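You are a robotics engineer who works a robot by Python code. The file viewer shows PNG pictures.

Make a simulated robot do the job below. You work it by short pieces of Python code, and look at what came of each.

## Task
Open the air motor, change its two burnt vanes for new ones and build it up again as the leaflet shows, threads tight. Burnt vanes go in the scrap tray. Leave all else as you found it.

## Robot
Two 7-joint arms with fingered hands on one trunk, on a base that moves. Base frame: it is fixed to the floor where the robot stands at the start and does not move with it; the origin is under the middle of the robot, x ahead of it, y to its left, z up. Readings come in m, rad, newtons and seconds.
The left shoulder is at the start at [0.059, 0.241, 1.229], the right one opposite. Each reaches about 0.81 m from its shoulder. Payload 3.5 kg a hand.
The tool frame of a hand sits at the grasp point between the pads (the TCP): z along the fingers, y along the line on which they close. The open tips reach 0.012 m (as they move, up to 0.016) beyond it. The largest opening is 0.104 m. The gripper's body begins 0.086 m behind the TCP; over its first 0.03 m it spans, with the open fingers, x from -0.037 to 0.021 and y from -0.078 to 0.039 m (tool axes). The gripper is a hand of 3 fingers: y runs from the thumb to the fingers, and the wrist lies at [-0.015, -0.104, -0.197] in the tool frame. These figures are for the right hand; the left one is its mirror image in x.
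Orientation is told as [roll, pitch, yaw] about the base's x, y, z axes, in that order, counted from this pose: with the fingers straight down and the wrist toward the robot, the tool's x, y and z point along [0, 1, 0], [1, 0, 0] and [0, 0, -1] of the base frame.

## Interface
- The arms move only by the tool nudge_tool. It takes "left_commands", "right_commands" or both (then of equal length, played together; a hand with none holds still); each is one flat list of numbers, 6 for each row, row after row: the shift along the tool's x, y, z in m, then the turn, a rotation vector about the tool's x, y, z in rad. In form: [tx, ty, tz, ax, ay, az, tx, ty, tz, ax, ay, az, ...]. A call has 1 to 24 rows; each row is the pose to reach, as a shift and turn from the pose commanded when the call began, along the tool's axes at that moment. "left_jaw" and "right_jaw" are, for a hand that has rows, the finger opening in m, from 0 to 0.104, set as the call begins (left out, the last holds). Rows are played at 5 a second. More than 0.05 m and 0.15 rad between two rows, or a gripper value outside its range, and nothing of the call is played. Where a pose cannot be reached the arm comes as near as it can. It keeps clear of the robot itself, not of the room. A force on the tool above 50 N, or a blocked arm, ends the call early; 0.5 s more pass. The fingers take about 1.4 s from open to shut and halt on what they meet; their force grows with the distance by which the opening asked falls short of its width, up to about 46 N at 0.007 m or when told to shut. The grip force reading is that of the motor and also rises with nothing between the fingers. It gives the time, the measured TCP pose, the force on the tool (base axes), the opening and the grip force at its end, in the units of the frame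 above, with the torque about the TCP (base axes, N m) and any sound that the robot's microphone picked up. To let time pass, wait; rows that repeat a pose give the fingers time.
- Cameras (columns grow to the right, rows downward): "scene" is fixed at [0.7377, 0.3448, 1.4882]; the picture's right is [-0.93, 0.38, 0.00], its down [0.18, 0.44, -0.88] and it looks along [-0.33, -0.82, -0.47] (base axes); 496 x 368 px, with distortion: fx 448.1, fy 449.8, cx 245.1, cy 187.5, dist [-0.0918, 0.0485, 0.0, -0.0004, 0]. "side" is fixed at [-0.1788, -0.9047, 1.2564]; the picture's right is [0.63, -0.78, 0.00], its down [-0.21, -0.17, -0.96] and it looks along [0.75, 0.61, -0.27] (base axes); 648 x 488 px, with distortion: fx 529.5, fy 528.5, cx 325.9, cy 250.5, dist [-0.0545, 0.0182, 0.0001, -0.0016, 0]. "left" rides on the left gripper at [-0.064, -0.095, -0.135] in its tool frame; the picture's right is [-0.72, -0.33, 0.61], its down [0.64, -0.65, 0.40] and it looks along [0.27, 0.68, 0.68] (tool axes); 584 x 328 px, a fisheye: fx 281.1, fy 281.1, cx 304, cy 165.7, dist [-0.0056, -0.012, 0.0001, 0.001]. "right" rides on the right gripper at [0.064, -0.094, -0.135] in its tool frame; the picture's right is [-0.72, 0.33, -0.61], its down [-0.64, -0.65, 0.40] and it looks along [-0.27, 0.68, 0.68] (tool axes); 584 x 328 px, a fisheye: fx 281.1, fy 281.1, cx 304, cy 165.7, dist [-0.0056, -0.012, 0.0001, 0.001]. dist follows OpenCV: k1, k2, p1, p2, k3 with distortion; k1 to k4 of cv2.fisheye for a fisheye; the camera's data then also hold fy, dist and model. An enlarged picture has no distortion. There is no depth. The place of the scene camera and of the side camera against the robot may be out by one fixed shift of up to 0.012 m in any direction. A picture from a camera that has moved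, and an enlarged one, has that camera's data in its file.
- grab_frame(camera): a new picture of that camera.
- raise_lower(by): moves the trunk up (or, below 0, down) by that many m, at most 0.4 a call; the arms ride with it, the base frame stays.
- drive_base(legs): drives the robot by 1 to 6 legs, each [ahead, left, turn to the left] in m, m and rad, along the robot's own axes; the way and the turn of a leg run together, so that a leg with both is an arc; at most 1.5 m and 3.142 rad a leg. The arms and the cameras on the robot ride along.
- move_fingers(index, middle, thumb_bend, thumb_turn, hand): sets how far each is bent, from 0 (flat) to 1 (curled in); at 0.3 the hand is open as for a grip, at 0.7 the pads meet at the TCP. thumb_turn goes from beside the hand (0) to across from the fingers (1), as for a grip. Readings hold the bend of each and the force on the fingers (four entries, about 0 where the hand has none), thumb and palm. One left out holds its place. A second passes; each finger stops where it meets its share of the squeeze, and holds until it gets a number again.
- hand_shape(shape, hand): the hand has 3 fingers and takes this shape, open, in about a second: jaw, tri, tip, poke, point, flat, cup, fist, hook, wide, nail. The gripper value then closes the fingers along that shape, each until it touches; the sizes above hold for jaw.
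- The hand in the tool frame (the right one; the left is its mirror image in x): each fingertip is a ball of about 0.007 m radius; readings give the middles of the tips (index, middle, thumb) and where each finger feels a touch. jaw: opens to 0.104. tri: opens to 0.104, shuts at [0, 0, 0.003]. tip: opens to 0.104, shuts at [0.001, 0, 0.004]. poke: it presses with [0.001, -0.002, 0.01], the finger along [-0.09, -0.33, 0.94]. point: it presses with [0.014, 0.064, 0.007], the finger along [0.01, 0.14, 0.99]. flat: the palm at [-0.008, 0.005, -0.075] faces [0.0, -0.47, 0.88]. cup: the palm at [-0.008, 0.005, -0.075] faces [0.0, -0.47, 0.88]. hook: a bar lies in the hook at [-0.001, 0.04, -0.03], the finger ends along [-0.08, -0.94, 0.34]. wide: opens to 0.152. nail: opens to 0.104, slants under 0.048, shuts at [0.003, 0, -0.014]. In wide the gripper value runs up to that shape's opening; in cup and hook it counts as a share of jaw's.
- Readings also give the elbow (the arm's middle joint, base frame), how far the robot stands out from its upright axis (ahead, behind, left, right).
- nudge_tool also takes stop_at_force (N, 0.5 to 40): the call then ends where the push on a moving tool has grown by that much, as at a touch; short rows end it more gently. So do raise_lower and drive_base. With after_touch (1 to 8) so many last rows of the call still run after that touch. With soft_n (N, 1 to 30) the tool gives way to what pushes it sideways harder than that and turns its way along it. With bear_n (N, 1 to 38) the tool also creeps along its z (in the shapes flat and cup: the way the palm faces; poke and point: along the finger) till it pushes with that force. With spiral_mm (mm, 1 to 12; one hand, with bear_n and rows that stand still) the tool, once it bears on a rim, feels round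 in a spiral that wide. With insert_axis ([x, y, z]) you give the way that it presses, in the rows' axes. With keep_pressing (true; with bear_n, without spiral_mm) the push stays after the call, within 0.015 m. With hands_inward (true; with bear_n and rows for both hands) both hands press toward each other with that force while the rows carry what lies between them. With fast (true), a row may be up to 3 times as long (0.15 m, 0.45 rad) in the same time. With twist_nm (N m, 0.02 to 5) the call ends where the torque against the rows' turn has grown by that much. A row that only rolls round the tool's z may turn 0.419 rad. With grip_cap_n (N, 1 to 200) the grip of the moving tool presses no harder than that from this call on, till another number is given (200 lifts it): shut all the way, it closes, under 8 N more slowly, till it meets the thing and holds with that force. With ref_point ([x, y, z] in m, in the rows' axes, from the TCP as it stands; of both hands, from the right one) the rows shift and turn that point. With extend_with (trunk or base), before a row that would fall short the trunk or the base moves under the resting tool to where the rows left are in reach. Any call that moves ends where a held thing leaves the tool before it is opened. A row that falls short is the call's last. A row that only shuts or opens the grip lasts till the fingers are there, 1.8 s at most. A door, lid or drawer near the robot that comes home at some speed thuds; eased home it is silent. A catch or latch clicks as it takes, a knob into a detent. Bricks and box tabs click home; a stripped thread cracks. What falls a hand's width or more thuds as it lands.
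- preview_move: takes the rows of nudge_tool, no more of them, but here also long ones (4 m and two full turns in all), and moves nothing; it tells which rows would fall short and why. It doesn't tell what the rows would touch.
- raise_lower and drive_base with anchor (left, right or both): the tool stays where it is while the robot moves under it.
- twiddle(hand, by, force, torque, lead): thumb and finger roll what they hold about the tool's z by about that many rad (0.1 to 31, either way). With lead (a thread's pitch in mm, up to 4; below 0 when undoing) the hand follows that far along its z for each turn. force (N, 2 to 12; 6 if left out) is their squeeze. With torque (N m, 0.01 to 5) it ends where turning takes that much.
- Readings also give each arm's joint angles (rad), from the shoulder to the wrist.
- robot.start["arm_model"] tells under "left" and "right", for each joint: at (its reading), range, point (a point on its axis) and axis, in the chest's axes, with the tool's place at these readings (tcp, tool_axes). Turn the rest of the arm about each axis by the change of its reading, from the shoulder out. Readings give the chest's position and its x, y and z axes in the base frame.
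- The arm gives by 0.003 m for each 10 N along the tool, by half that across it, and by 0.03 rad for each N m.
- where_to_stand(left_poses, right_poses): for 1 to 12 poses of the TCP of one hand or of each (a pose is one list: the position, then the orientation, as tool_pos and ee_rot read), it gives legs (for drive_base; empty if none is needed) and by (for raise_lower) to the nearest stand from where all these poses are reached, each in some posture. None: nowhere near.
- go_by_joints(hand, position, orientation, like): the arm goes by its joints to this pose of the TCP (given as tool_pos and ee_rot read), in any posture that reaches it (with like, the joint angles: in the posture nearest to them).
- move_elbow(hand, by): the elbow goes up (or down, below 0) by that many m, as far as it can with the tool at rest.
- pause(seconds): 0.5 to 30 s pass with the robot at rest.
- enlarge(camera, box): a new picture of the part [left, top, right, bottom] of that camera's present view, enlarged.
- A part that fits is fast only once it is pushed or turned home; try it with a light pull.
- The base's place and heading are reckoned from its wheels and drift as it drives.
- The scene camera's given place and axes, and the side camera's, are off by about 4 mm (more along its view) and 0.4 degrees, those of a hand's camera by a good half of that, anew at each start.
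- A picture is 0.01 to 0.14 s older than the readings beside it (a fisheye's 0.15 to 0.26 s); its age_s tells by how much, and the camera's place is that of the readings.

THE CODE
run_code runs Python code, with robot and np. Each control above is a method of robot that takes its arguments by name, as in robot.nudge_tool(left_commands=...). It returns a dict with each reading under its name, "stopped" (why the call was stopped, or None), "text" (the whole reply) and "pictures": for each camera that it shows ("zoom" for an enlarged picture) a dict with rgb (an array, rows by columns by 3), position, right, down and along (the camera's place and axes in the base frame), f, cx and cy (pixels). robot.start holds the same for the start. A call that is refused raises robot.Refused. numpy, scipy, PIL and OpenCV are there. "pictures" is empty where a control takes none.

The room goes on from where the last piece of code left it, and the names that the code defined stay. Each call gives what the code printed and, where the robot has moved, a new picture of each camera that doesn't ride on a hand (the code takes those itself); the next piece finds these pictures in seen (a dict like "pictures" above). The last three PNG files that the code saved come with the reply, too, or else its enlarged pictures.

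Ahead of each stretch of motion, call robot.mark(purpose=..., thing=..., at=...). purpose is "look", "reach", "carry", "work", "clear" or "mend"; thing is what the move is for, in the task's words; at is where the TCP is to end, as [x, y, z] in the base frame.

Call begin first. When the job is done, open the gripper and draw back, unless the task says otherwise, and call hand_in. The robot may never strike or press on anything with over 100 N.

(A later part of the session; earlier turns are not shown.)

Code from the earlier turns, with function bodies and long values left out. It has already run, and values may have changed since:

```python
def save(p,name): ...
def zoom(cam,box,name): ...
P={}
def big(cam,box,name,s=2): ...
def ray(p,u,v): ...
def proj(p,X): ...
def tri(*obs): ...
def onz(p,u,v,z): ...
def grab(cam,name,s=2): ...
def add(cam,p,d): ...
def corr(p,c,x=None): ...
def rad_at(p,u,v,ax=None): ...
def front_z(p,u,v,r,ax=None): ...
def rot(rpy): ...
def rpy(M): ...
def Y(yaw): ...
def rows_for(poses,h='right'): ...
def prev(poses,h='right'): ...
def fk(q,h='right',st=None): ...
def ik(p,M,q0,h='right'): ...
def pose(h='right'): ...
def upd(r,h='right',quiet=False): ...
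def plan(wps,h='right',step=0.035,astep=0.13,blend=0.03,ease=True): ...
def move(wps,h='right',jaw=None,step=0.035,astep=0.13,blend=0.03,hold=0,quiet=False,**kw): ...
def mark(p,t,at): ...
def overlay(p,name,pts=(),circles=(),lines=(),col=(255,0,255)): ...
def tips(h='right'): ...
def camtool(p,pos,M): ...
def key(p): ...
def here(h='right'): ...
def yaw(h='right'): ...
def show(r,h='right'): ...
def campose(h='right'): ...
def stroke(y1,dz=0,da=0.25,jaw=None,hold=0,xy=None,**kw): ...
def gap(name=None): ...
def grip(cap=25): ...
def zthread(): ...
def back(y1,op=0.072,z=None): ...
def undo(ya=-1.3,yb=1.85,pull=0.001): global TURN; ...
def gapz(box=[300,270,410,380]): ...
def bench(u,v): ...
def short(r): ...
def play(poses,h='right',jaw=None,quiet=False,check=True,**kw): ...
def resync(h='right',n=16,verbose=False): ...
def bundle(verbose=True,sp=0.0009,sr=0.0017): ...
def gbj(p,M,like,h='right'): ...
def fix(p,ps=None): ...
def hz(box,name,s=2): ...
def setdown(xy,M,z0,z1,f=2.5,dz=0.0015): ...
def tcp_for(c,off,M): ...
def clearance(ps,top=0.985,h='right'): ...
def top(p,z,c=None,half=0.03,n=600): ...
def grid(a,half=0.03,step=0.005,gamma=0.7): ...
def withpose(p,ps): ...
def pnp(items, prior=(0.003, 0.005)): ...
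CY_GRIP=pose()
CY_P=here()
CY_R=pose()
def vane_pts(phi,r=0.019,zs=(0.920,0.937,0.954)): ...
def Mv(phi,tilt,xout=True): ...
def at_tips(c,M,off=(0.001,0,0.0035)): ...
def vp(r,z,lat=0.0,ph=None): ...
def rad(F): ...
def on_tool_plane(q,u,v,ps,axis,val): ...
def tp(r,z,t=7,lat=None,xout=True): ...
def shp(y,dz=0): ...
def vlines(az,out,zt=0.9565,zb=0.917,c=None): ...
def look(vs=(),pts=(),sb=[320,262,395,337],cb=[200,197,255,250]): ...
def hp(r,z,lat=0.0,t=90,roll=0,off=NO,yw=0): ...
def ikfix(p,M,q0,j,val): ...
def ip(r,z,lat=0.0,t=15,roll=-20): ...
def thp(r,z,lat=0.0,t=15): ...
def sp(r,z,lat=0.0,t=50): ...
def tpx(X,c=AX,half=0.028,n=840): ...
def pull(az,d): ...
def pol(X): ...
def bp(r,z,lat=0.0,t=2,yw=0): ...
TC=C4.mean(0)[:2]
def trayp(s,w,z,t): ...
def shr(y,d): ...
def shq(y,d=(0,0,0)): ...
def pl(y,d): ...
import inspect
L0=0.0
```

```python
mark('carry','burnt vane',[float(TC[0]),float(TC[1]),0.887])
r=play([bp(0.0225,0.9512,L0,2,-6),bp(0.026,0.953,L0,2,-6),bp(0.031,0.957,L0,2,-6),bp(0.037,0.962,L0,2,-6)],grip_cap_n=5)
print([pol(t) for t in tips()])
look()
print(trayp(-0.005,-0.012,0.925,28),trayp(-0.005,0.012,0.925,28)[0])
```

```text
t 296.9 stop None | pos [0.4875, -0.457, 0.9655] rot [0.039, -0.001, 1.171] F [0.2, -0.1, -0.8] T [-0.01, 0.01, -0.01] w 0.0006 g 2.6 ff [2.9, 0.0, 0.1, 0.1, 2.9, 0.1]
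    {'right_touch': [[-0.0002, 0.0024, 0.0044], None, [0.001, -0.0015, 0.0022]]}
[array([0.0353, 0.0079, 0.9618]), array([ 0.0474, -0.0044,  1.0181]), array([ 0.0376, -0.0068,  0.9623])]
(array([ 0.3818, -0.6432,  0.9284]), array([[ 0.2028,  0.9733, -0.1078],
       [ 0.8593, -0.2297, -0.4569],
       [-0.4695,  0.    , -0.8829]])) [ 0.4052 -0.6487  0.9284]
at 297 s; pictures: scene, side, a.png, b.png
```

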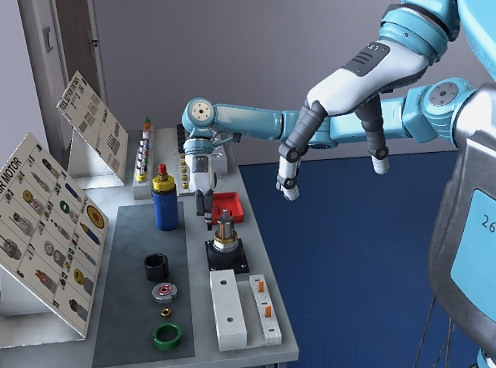

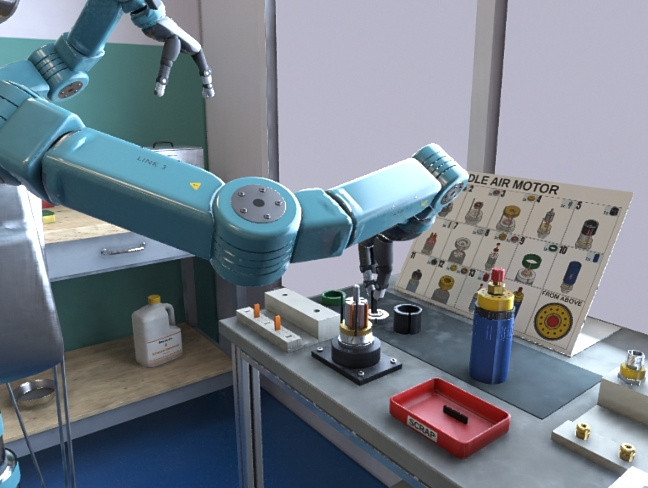

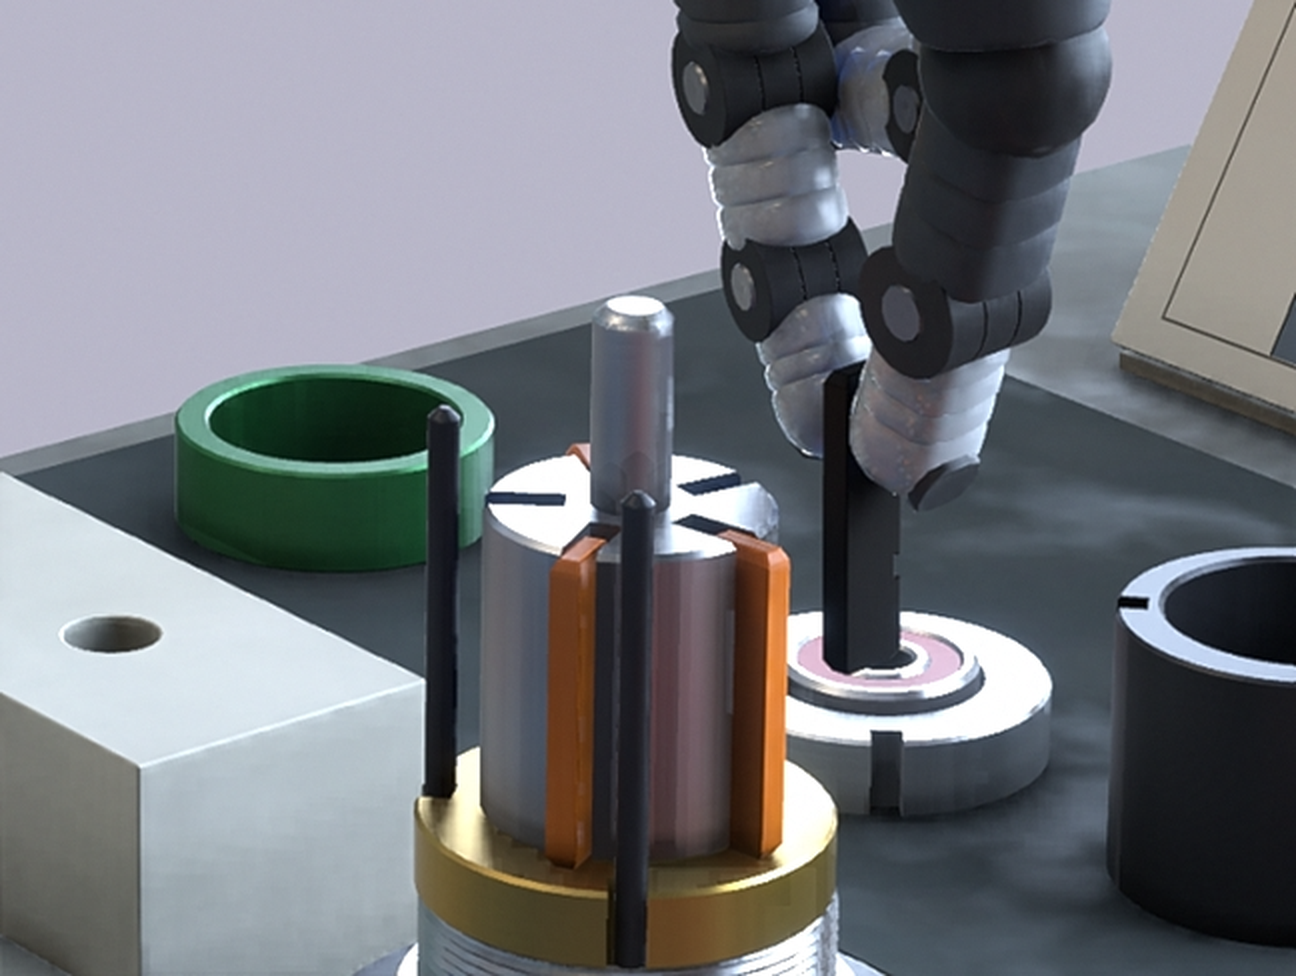

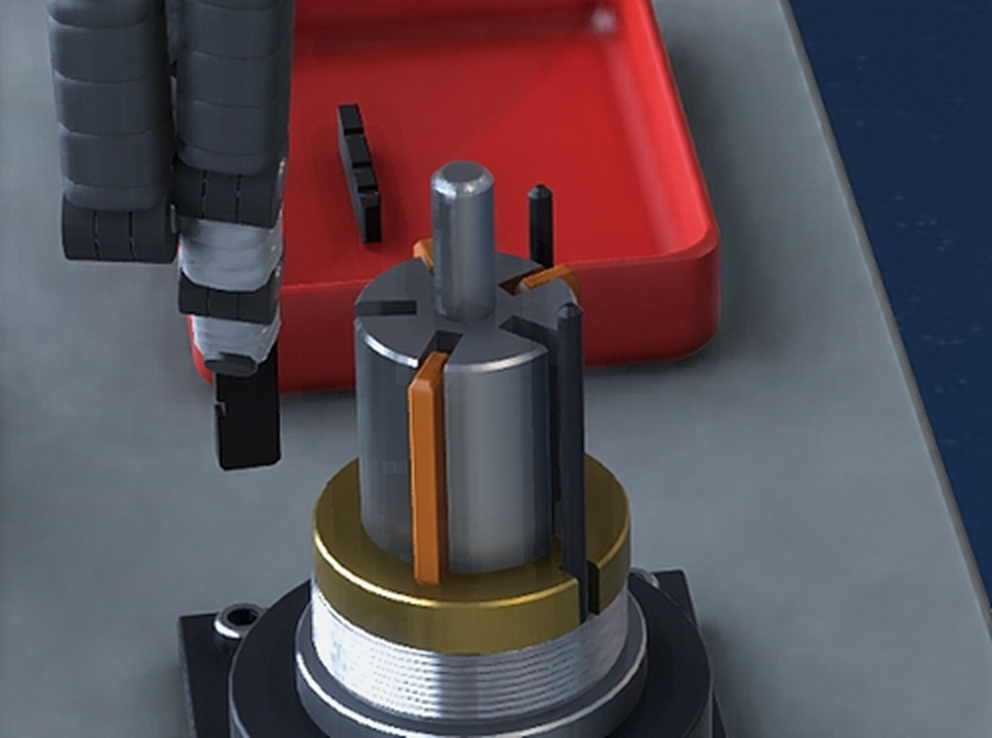

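```python
w=-0.012
r=move([([0.487,-0.505,0.972],Y(0.85)),([0.44,-0.585,0.955],rot([-0.2,0,0.25])),trayp(-0.005,w,0.925,28),trayp(-0.005,w,0.8868,30)])
print(tips())
z=big('side',[385,340,515,460],'a',1.5)
z=big('scene',[190,170,260,240],'b',1.5)
```

```text
t 300.1 stop None | pos [0.3804, -0.6439, 0.8907] rot [-0.522, -0.004, -0.232] F [0.3, 0.4, 0.9] T [0.06, 0.03, 0.0] w 0.0 g 2.3 ff [3.0, 0.1, 0.0, 0.0, 2.9, 0.1]
    {'right_touch': [[0.0006, 0.0015, 0.0041], None, [-0.0008, -0.0018, 0.0039]]}
[[ 0.387  -0.6454  0.8854]
 [ 0.3806 -0.6242  0.9422]
 [ 0.3722 -0.6451  0.8888]]
Traceback (most recent call last):
  File "code143", line 4, in <module>
    z=big('side',[385,340,515,460],'a',1.5)
  File "code5", line 9, in big
    im=Image.fromarray(p['rgb']); im=im.resize((im.width*s,im.height*s),Image.LANCZOS); im.save(name+'.png'); P[name]=p; return p
                                     ~~~~~~~~~^^^^^^^^^^^^^^^^^^^^^^^^^^^^^^^^^^^^^^^^
TypeError: 'float' object cannot be interpreted as an integer
at 300 s; pictures: scene, side, 901_zoom.png
```

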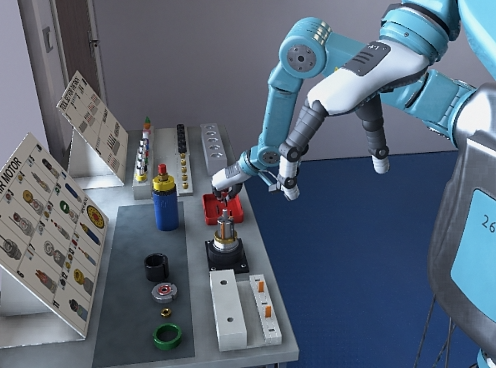

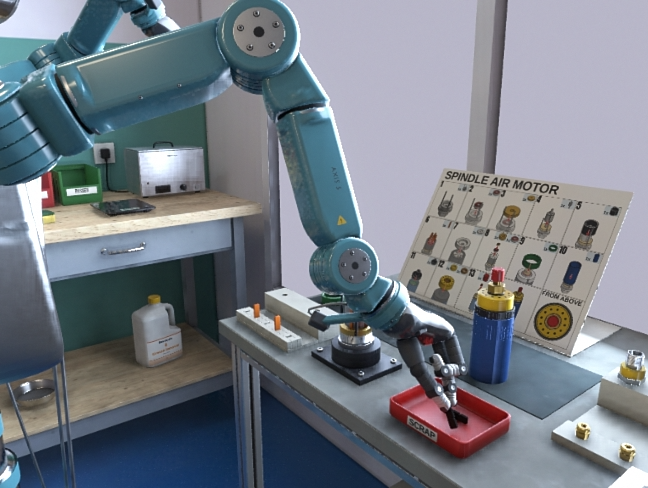

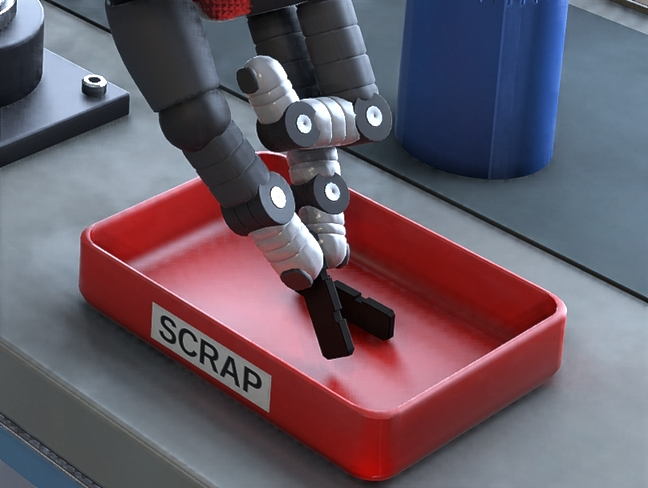

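```python
r=play([trayp(-0.005,w,0.8845,30)],stop_at_force=2)
mark('clear','burnt vane',[0.42,-0.57,0.99])
r=play([here(),here()],jaw=0.022)
r=move([trayp(-0.005,w,0.925,26),([0.415,-0.585,0.985],rot([-0.15,0,0.2]))])
z=big('side',[385,340,515,460],'a',1)
z=big('scene',[190,170,260,240],'b',1)
```

```text
t 300.7 stop None | pos [0.3801, -0.6431, 0.8881] rot [-0.522, -0.004, -0.232] F [0.1, -0.2, 0.3] T [-0.04, 0.01, -0.01] w 0.0 g 3.1 ff [3.0, 0.0, 0.1, 0.0, 2.9, 0.1]
    {'right_touch': [[0.0011, 0.002, 0.0039], None, [-0.0001, -0.002, 0.0036]]}
t 302.5 stop None | pos [0.38, -0.643, 0.8881] rot [-0.522, -0.004, -0.232] F [0.05, 0.07, -0.03] T [0.04, 0.05, 0.03] w 0.0194 g 0.0 ff [0.1, 0.0, 0.0, 0.0, 0.0, 0.0]
t 304.4 stop None | pos [0.4144, -0.586, 0.9827] rot [-0.152, -0.001, 0.202] F [0.9, -0.2, 0.1] T [-0.03, 0.01, 0.01] w 0.0194 g 0.0 ff [0.0, 0.0, 0.0, 0.0, 0.1, 0.0]
at 304 s; pictures: scene, side, a.png, b.png
```

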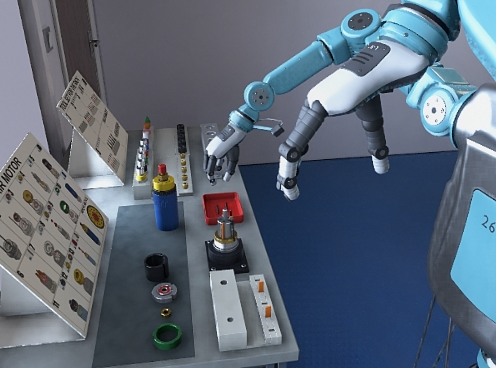

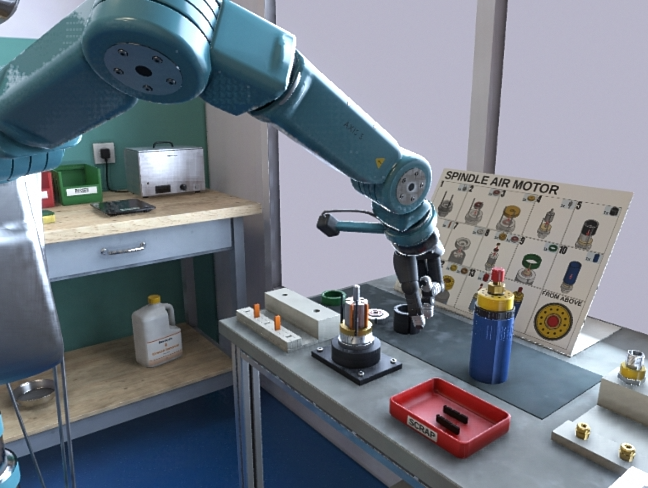

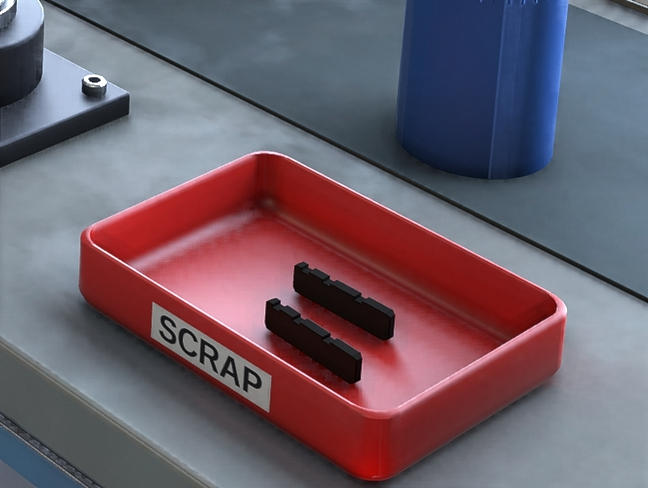

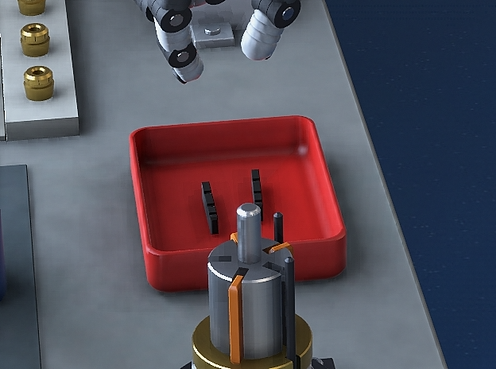

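```python
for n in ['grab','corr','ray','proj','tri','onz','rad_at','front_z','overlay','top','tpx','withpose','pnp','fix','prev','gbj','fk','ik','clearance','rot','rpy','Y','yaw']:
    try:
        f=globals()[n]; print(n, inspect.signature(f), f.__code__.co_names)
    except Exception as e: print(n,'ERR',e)
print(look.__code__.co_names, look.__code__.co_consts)
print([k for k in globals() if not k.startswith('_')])
look(vs=[(55,6.5),(199,4),(271,5.5)])
```

```text
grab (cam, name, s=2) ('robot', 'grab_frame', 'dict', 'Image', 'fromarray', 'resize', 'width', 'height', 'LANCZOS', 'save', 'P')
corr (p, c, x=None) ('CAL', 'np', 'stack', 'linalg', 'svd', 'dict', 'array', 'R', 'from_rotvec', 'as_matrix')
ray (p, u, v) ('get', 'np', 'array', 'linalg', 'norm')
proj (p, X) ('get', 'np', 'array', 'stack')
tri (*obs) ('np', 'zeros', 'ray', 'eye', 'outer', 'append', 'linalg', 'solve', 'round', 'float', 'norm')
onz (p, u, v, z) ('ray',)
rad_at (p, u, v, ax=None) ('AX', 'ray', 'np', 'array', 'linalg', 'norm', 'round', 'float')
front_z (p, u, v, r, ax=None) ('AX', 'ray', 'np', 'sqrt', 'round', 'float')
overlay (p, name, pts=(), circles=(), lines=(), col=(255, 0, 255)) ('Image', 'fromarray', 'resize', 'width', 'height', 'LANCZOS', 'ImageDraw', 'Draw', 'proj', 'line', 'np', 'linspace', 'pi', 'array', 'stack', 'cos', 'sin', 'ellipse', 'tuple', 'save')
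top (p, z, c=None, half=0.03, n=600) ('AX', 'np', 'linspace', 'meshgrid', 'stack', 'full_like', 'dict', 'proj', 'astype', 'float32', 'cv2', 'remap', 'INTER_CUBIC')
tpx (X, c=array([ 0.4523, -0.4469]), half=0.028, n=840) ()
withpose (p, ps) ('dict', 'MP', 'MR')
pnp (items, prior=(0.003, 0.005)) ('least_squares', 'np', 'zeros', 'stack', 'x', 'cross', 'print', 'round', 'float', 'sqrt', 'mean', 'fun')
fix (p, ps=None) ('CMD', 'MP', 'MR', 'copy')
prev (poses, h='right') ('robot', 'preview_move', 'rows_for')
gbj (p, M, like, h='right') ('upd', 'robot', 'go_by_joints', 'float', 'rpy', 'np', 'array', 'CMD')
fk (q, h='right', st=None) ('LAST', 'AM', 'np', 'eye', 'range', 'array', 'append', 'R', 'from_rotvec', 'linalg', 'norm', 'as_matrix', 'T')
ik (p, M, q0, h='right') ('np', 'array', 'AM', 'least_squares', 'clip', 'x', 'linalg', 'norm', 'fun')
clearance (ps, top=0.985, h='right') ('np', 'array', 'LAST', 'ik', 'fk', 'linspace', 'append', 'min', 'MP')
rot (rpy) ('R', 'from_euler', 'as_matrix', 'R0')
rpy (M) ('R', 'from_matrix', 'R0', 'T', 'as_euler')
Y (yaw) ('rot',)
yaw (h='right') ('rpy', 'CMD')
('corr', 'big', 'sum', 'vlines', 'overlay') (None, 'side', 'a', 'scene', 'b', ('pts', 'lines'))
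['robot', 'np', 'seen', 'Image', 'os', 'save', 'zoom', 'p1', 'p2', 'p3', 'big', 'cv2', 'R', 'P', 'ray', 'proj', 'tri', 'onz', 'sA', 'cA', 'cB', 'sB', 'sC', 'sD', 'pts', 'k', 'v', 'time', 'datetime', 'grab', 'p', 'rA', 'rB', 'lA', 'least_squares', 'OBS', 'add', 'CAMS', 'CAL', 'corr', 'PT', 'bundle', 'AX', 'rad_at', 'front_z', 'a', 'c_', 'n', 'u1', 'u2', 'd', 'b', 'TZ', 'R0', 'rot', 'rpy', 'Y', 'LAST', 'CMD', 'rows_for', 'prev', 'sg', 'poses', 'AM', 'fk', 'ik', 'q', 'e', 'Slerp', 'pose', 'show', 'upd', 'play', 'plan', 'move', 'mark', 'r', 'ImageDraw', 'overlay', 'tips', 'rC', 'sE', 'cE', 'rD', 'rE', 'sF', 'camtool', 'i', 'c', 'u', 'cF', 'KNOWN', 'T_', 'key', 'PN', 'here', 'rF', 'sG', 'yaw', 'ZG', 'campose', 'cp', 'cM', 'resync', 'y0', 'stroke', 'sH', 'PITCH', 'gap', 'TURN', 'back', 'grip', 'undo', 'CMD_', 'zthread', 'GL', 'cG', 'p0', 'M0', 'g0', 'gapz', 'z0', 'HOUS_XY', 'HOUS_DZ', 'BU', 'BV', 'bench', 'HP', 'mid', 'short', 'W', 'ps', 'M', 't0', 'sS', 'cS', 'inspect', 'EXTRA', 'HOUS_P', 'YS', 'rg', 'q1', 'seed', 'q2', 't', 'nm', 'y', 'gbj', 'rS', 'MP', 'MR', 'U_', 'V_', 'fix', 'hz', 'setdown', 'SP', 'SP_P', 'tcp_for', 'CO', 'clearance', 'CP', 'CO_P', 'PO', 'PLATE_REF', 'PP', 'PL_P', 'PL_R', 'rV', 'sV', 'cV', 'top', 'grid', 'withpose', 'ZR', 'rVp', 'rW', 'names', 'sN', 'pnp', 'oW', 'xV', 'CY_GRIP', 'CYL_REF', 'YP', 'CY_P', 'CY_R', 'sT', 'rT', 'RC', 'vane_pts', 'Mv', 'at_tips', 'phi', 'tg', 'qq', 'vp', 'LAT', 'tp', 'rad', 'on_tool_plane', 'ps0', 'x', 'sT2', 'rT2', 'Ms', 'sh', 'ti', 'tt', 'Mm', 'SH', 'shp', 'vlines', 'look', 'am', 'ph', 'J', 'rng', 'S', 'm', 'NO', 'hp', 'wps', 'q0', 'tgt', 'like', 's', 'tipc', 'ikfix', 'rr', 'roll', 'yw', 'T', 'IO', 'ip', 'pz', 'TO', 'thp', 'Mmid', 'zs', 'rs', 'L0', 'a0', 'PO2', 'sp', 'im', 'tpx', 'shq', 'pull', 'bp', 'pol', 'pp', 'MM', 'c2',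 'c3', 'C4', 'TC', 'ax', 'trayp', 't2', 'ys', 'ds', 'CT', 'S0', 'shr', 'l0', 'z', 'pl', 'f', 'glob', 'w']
at 304 s; pictures: a.png, b.png
```

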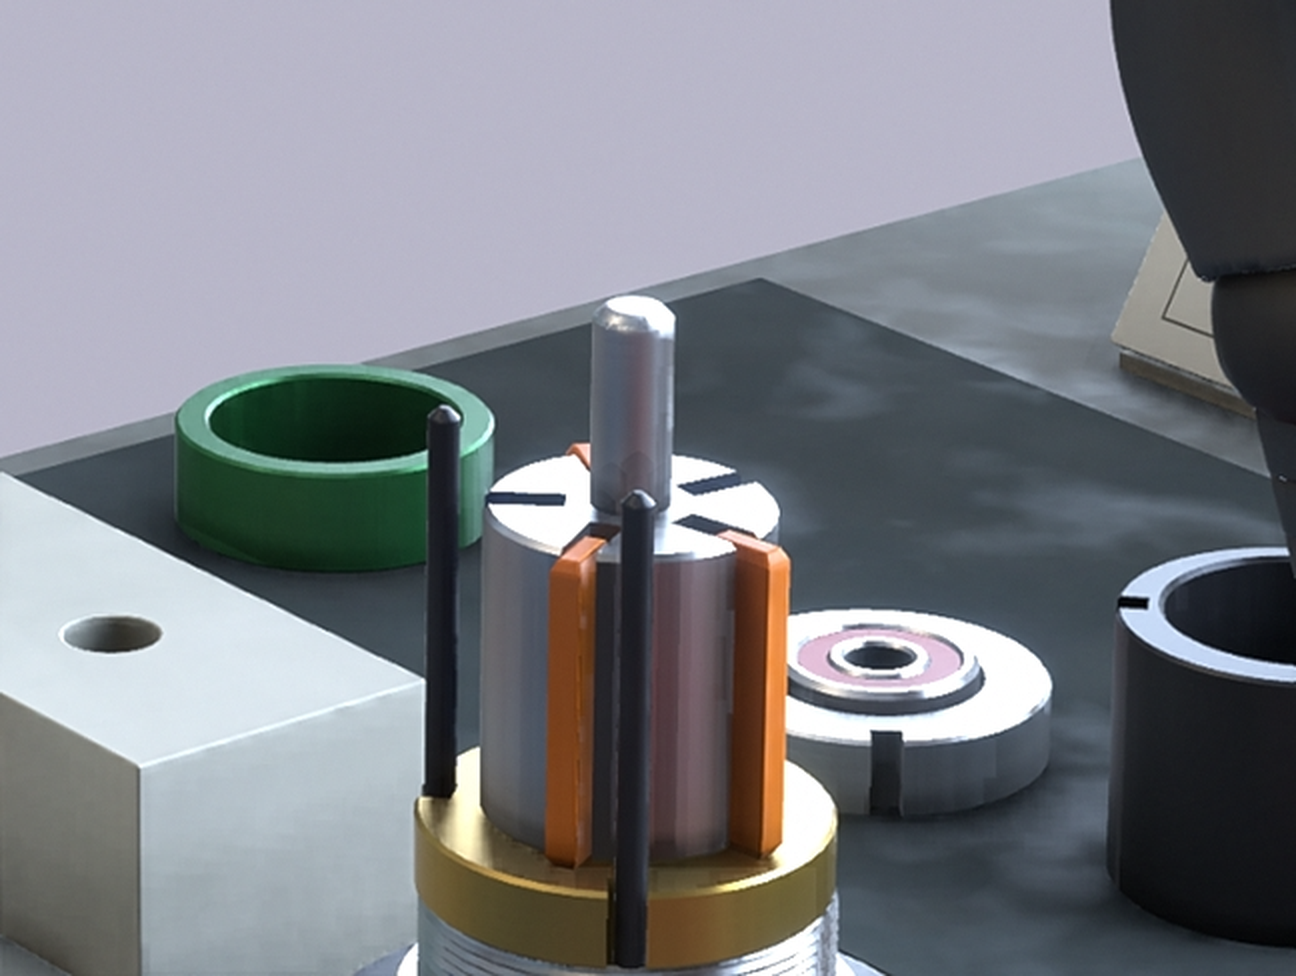

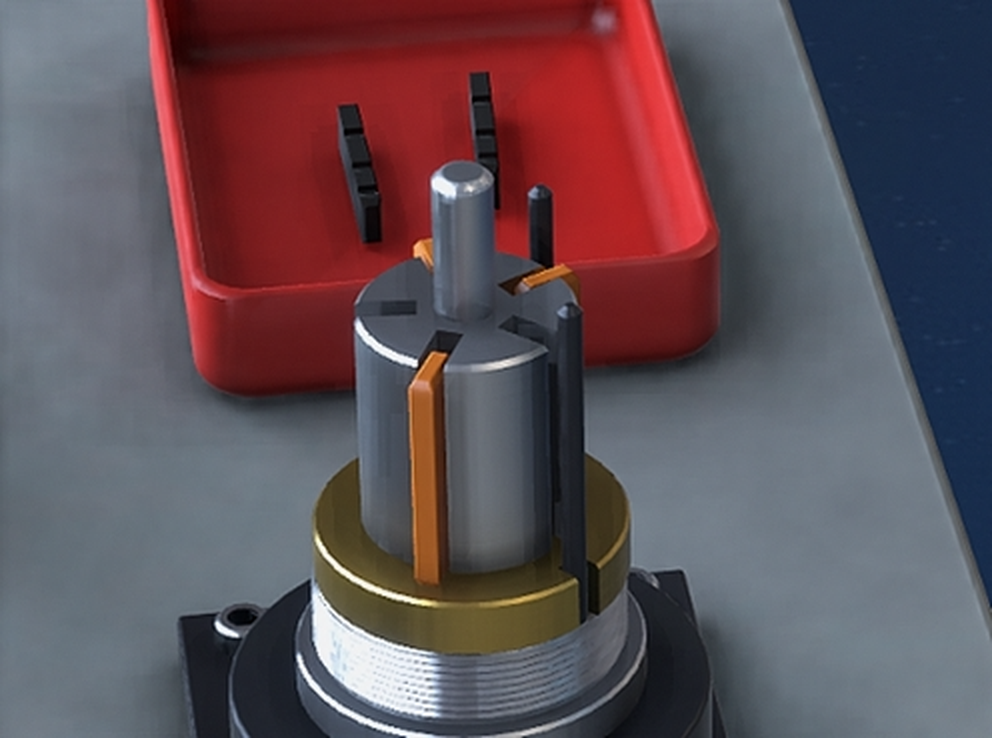

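```python
def two(sb=[320,262,395,337],cb=[200,197,255,250]):
    return corr(big('side',sb,'a'),'side'), corr(big('scene',cb,'b'),'scene')
A,B=corr(P['a'],'side'),corr(P['b'],'scene')
print('shaft',tri((A,634,306),(B,461,171)))
print('p119',tri((A,444,406),(B,568,304)))
print('p218',tri((A,638,491),(B,540,186)))
print('prev shaft',tri((A,643,303),(B,453,171)))
# silhouettes
def sil(p,uL,uR,v):
    a=rad_at(p,uL,v); b=rad_at(p,uR,v); return a,b
print('side brass',sil(A,415,837,840),'thread',sil(A,419,836,915),'rotor',sil(A,483,779,520))
print('scene brass',sil(B,313,631,530),'thread',sil(B,312,627,610),'rotor',sil(B,354,574,315))
for nm,(p,u,v) in {'55':(B,422,385),'271':(A,777,551),'199':(A,566,563)}.items():
    X=onz(p,u,v,0.9562); print(nm,X, np.degrees(np.arctan2(X[1]+0.4467,X[0]-0.4506))%360, np.hypot(X[1]+0.4467,X[0]-0.4506))
for nm in ['sV','cV','sT','rV','rT','PLATE_REF','CYL_REF']:
    o=globals()[nm]; print(nm,type(o), list(o.keys()) if isinstance(o,dict) else [type(x) for x in o])
print(CY_GRIP if not isinstance(CY_GRIP,dict) else CY_GRIP.keys(), CY_P, type(CY_R))
```

```text
shaft (array([ 0.4513, -0.4468,  0.9824]), [0.0001, 0.0001])
p119 (array([ 0.4414, -0.4257,  0.9674]), [0.0002, 0.0002])
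p218 (array([ 0.4328, -0.461 ,  0.9674]), [0.0, 0.0])
prev shaft (array([ 0.4525, -0.4472,  0.9825]), [0.0001, 0.0001])
side brass ((-0.0266, 0.9119), (0.0254, 0.9134)) thread ((-0.026, 0.9018), (0.0255, 0.9033)) rotor ((-0.0187, 0.9541), (0.0173, 0.955))
scene brass ((-0.0247, 0.9155), (0.0273, 0.9137)) thread ((-0.0253, 0.8997), (0.0265, 0.8978)) rotor ((-0.0168, 0.9565), (0.0185, 0.9553))
55 [ 0.465  -0.4291  0.9562] 50.69785234741385 0.022741594999502728
271 [ 0.451  -0.4685  0.9562] 271.05245545867604 0.021827751331908774
199 [ 0.4318 -0.4513  0.9562] 193.82784815797908 0.01931018439524533
sV <class 'dict'> ['position', 'right', 'down', 'along', 'f', 'cx', 'cy', 'age_s', 'rgb', 's']
cV <class 'dict'> ['position', 'right', 'down', 'along', 'f', 'cx', 'cy', 'age_s', 'rgb', 's']
sT <class 'dict'> ['position', 'right', 'down', 'along', 'f', 'cx', 'cy', 'age_s', 'rgb', 's']
rV <class 'dict'> ['position', 'right', 'down', 'along', 'f', 'cx', 'cy', 'age_s', 'rgb', 's', 'rep', 'tool']
rT <class 'dict'> ['position', 'right', 'down', 'along', 'f', 'cx', 'cy', 'age_s', 'rgb', 's', 'rep', 'tool']
PLATE_REF <class 'dict'> ['side', 'scene', 'right', 'cmd', 'read']
CYL_REF <class 'dict'> ['side', 'scene', 'right', 'cmd', 'read']
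(array([ 0.4537, -0.445 ,  0.9499]), array([[ 0.1987,  0.9801,  0.0031],
       [ 0.9801, -0.1987,  0.0004],
       [ 0.001 ,  0.003 , -1.    ]])) (array([ 0.6172, -0.4448,  0.8842]), array([[ 0.1987,  0.9801,  0.    ],
       [ 0.9801, -0.1987,  0.    ],
       [ 0.    ,  0.    , -1.    ]])) <class 'tuple'>
at 304 s; pictures: none, as the robot has not moved
```

```python
C0=np.array([0.4513,-0.4468])
def uu(az): a=np.radians(az); return np.array([np.cos(a),np.sin(a),0.0])
def cpt(rho,az,z,C=None):
    C=C0 if C is None else C
    return np.array([C[0],C[1],z])+rho*uu(az)
TH=np.array([0,-0.037,0.002]); IX=np.array([0.006,0.036,0.003])
def fin(off,X,y):
    M=Y(y); return (X-M@off,M)
wps=[([0.444,-0.480,1.012],Y(0.95)),([0.4513,-0.4468,1.008],Y(1.2)),([0.4513,-0.4468,0.975],Y(1.2))]
print(prev(plan(wps))['text'][:400])
mark('reach','good vanes',[0.4513,-0.4468,0.949])
r=upd(robot.hand_shape(shape='jaw',hand='right'))
r=move(wps,jaw=0.058,grip_cap_n=1)
M=pose()[1]; print((tips()-pose()[0])@M)
look(sb=[305,240,405,337],cb=[190,180,265,250])
```

```text
every row is in reach
right fingertips at the last pose, as now bent (base frame): [[0.458, -0.429, 0.97], [0.457, -0.453, 1.023], [0.444, -0.465, 0.972]]
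t 305.3 stop None | pos [0.4145, -0.5861, 0.9828] rot [-0.151, 0.001, 0.199] F [0.3, 0.5, 0.8] T [-0.01, -0.01, 0.0] w 0.0941 g 0.1 ff [0.0, 0.1, 0.1, 0.1, 0.0, 0.0]
t 307.8 stop None | pos [0.4495, -0.4474, 0.9737] rot [0.0, 0.003, 1.2] F [0.2, 0.6, 0.0] T [-0.01, -0.01, 0.02] w 0.0577 g 0.1 ff [0.0, 0.1, 0.0, 0.0, 0.1, 0.1]
[[ 0.0063  0.0359  0.0041]
 [-0.011   0.0367  0.0037]
 [-0.0006 -0.0366  0.0028]]
at 308 s; pictures: scene, side, a.png, b.png
```

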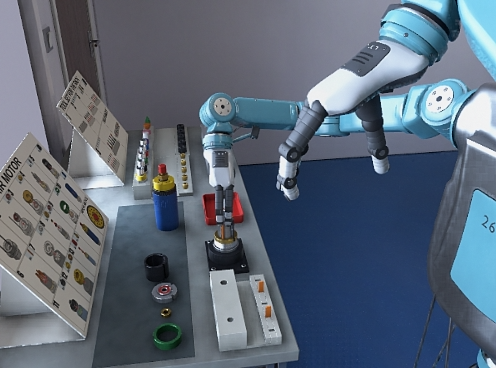

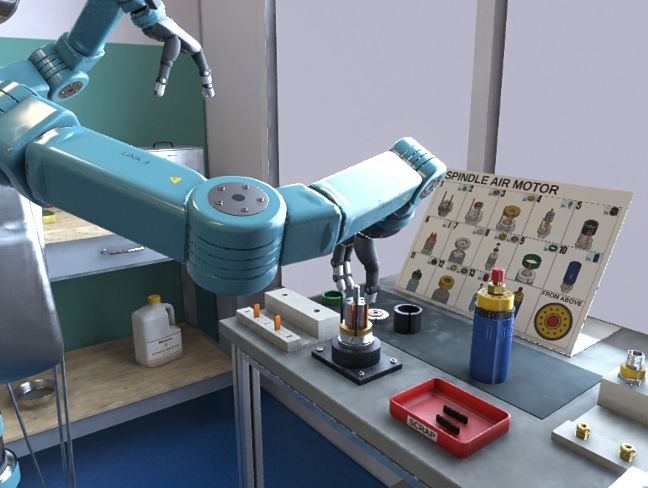

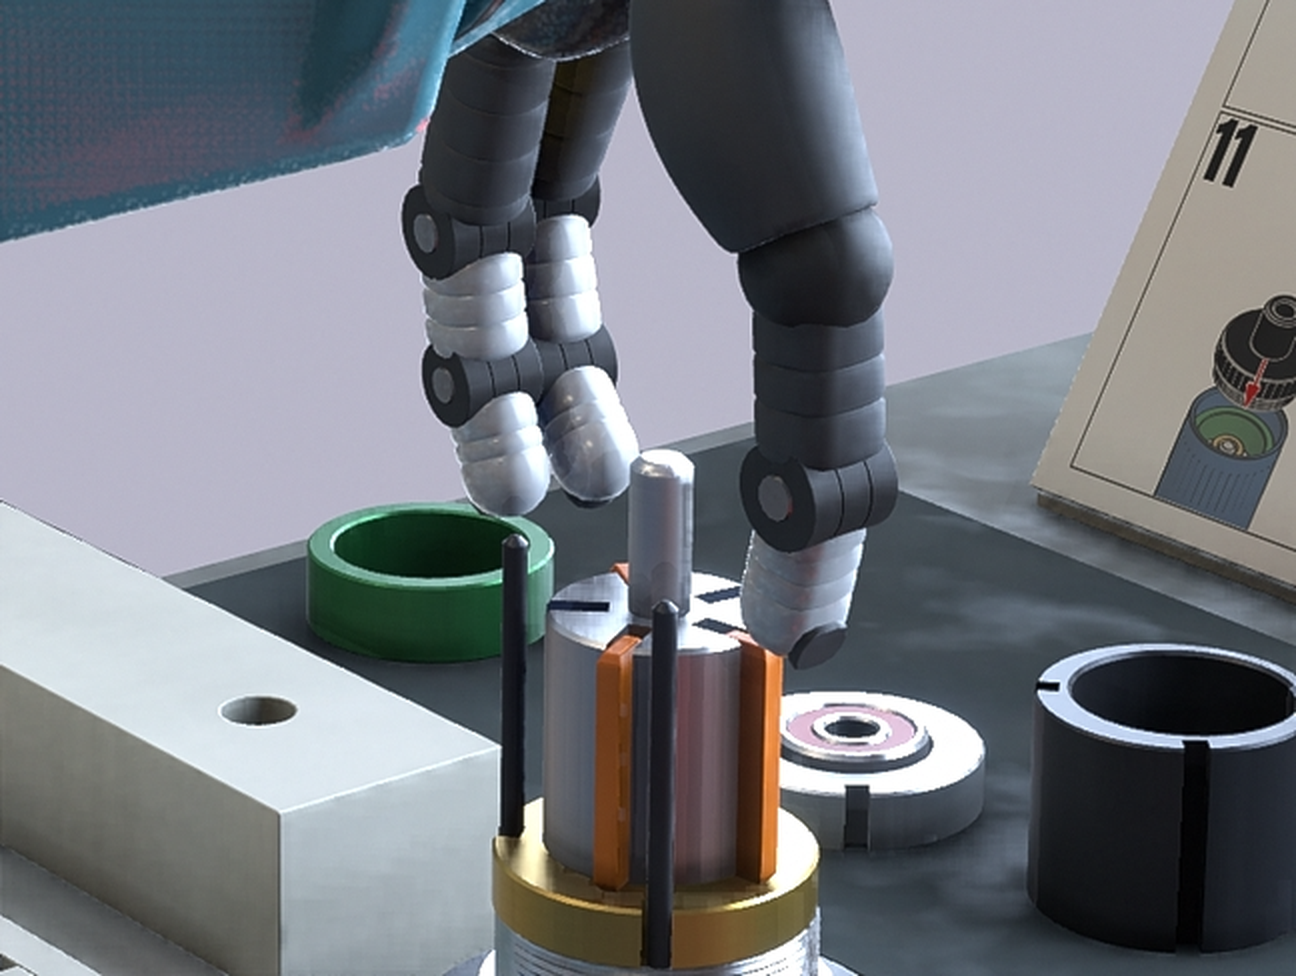

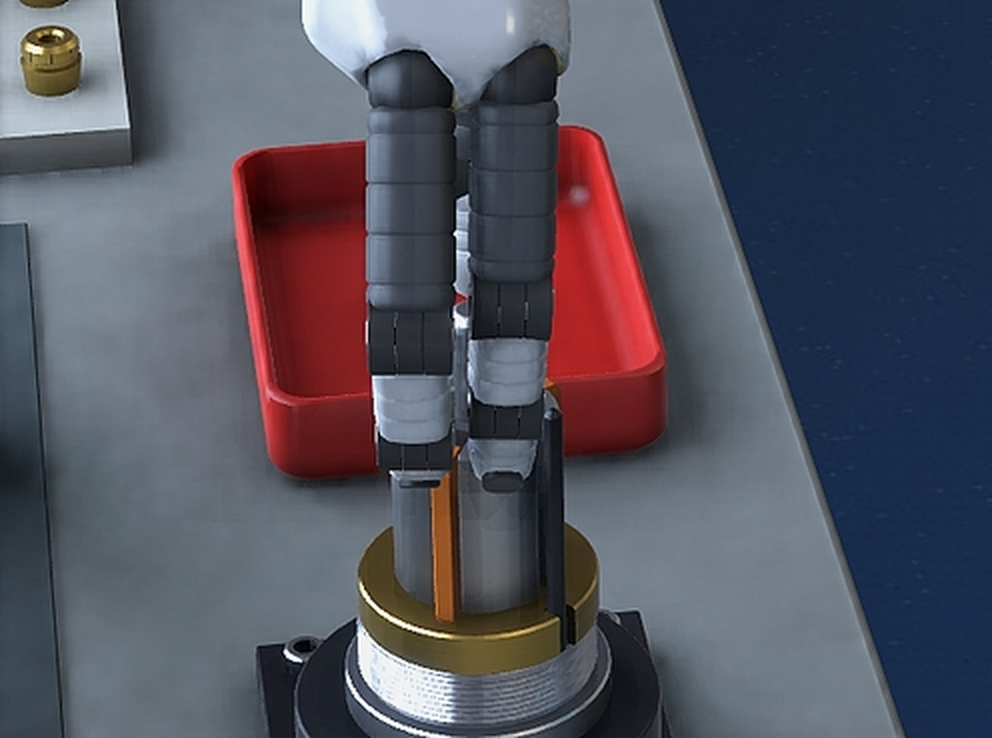

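```python
TH=np.array([-0.0003,-0.0368,0.0026]); IX=np.array([0.0062,0.0360,0.0038])
mark('work','good vanes',list(fin(TH,cpt(0.0253,269,0.945),1.2)[0]))
ps=[fin(TH,cpt(0.036,258,0.960),1.2),fin(TH,cpt(0.035,266,0.950),1.2),fin(TH,cpt(0.033,269,0.946),1.2),fin(TH,cpt(0.029,269,0.945),1.2),fin(TH,cpt(0.0267,269,0.945),1.2),fin(TH,cpt(0.0253,269,0.945),1.2)]
r=play(ps,stop_at_force=2.5)
def polc(X,C=None):
    C=C0 if C is None else C
    d=np.asarray(X)[:2]-C; return round(float(np.hypot(*d)),4), round(float(np.degrees(np.arctan2(d[1],d[0]))%360),1), round(float(X[2]),4)
print([polc(t) for t in tips()])
look()
```

```text
t 309.9 stop None | pos [0.4624, -0.437, 0.9462] rot [0.0, 0.003, 1.198] F [-0.1, 0.3, 0.3] T [0.02, 0.02, 0.01] w 0.058 g 0.1 ff [0.0, 0.1, 0.0, 0.1, 0.3, 0.1]
[(0.0491, 68.1, 0.942), (0.0529, 49.0, 0.9424), (0.0246, 266.1, 0.9435)]
at 310 s; pictures: scene, side, a.png, b.png
```

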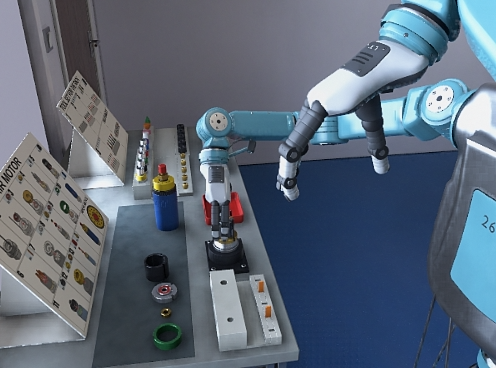

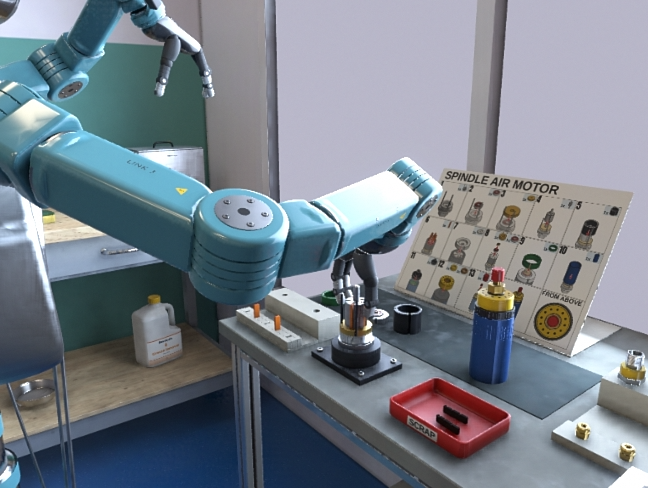

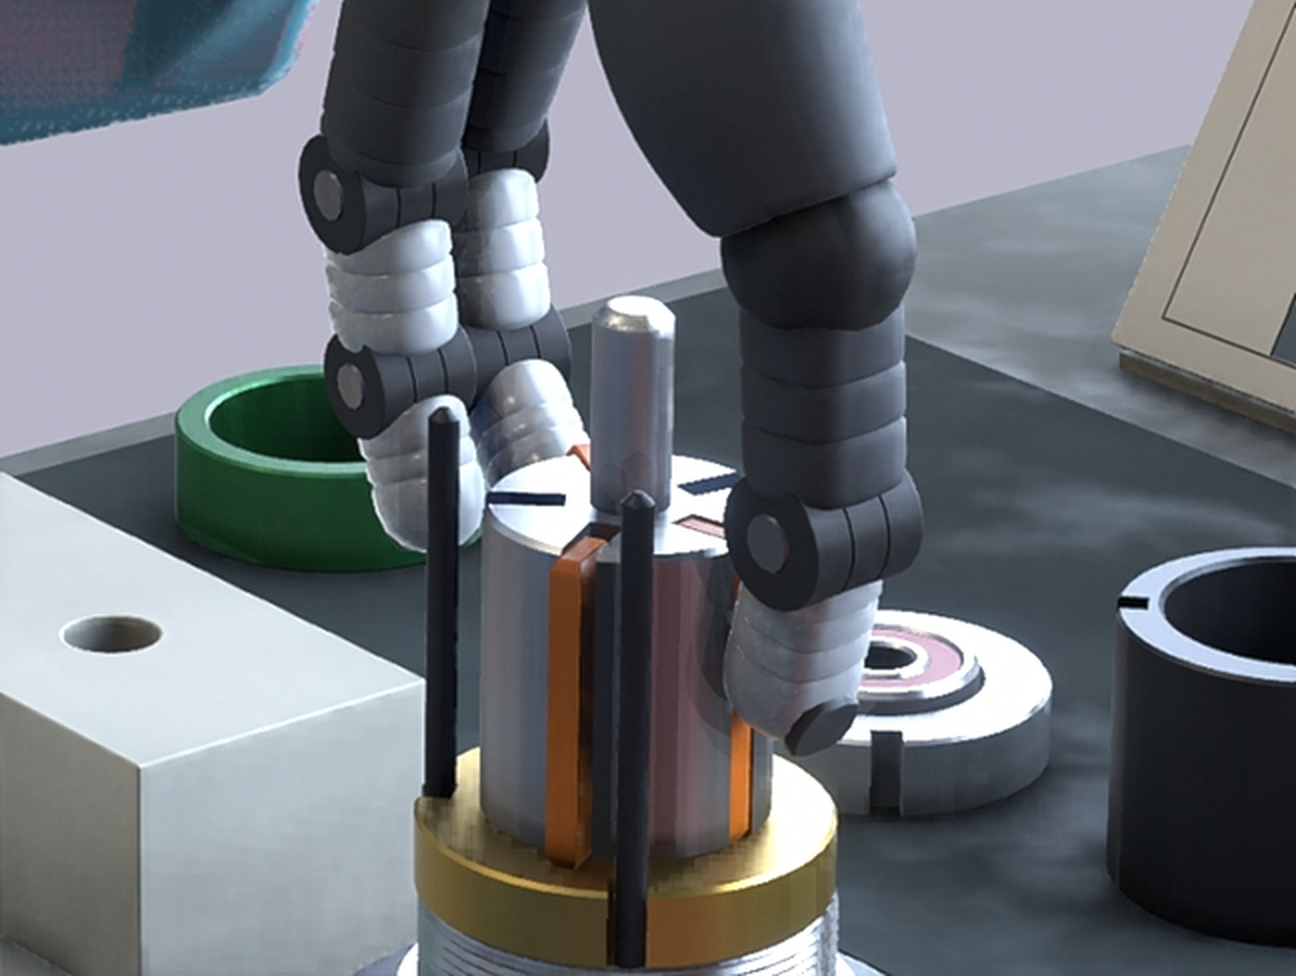

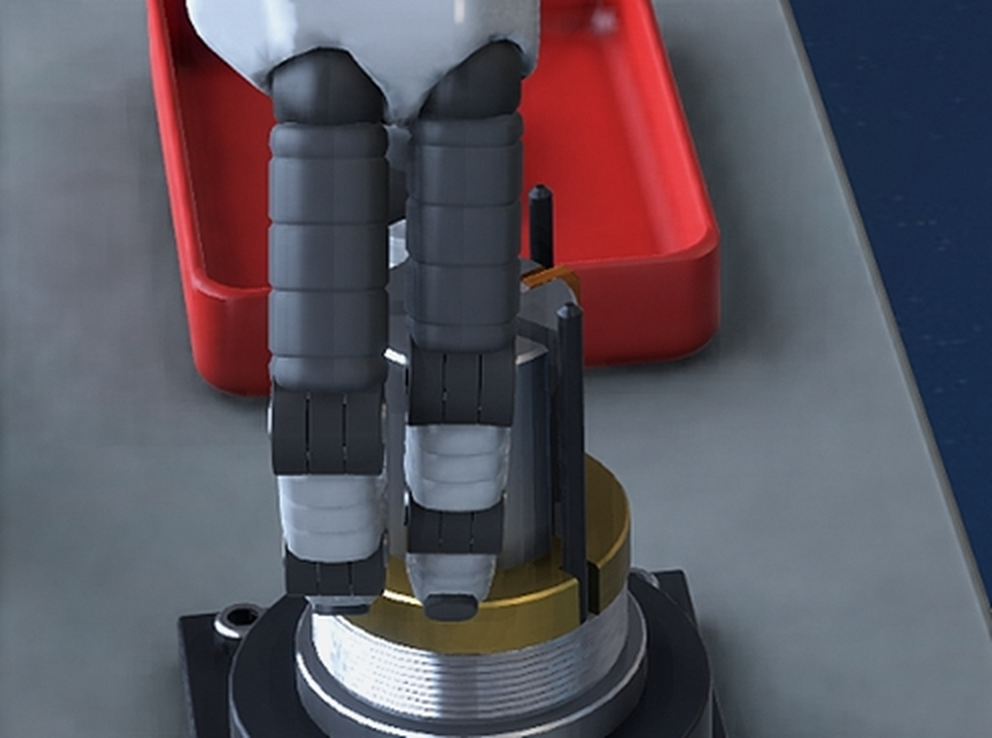

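```python
ps=[fin(IX,cpt(0.041,61,0.945),1.1),fin(IX,cpt(0.034,55,0.945),1.0),fin(IX,cpt(0.030,53,0.945),0.95),fin(IX,cpt(0.027,53,0.945),0.95),fin(IX,cpt(0.0245,53,0.945),0.95)]
for p_,M_ in ps: print(polc(p_+M_@TH))
mark('work','good vanes',list(ps[-1][0]))
r=play(ps,stop_at_force=2.5)
print([polc(t) for t in tips()])
look()
z=hz([200,100,400,300],'c',1)
```

```text
(0.0328, 257.0, 0.9462)
(0.0396, 248.7, 0.9462)
(0.0434, 244.0, 0.9462)
(0.0464, 243.3, 0.9462)
(0.0488, 242.8, 0.9462)
t 311.7 stop None | pos [0.4476, -0.4609, 0.9489] rot [0.003, 0.009, 0.951] F [0.9, 0.0, -0.5] T [0.02, 0.02, -0.02] w 0.0582 g 0.1 ff [0.2, 0.0, 0.0, 0.1, 0.1, 0.0]
[(0.0223, 57.4, 0.9445), (0.0281, 19.4, 0.9448), (0.0506, 241.0, 0.9464)]
at 312 s; pictures: scene, side, a.png, b.png, c.png
```

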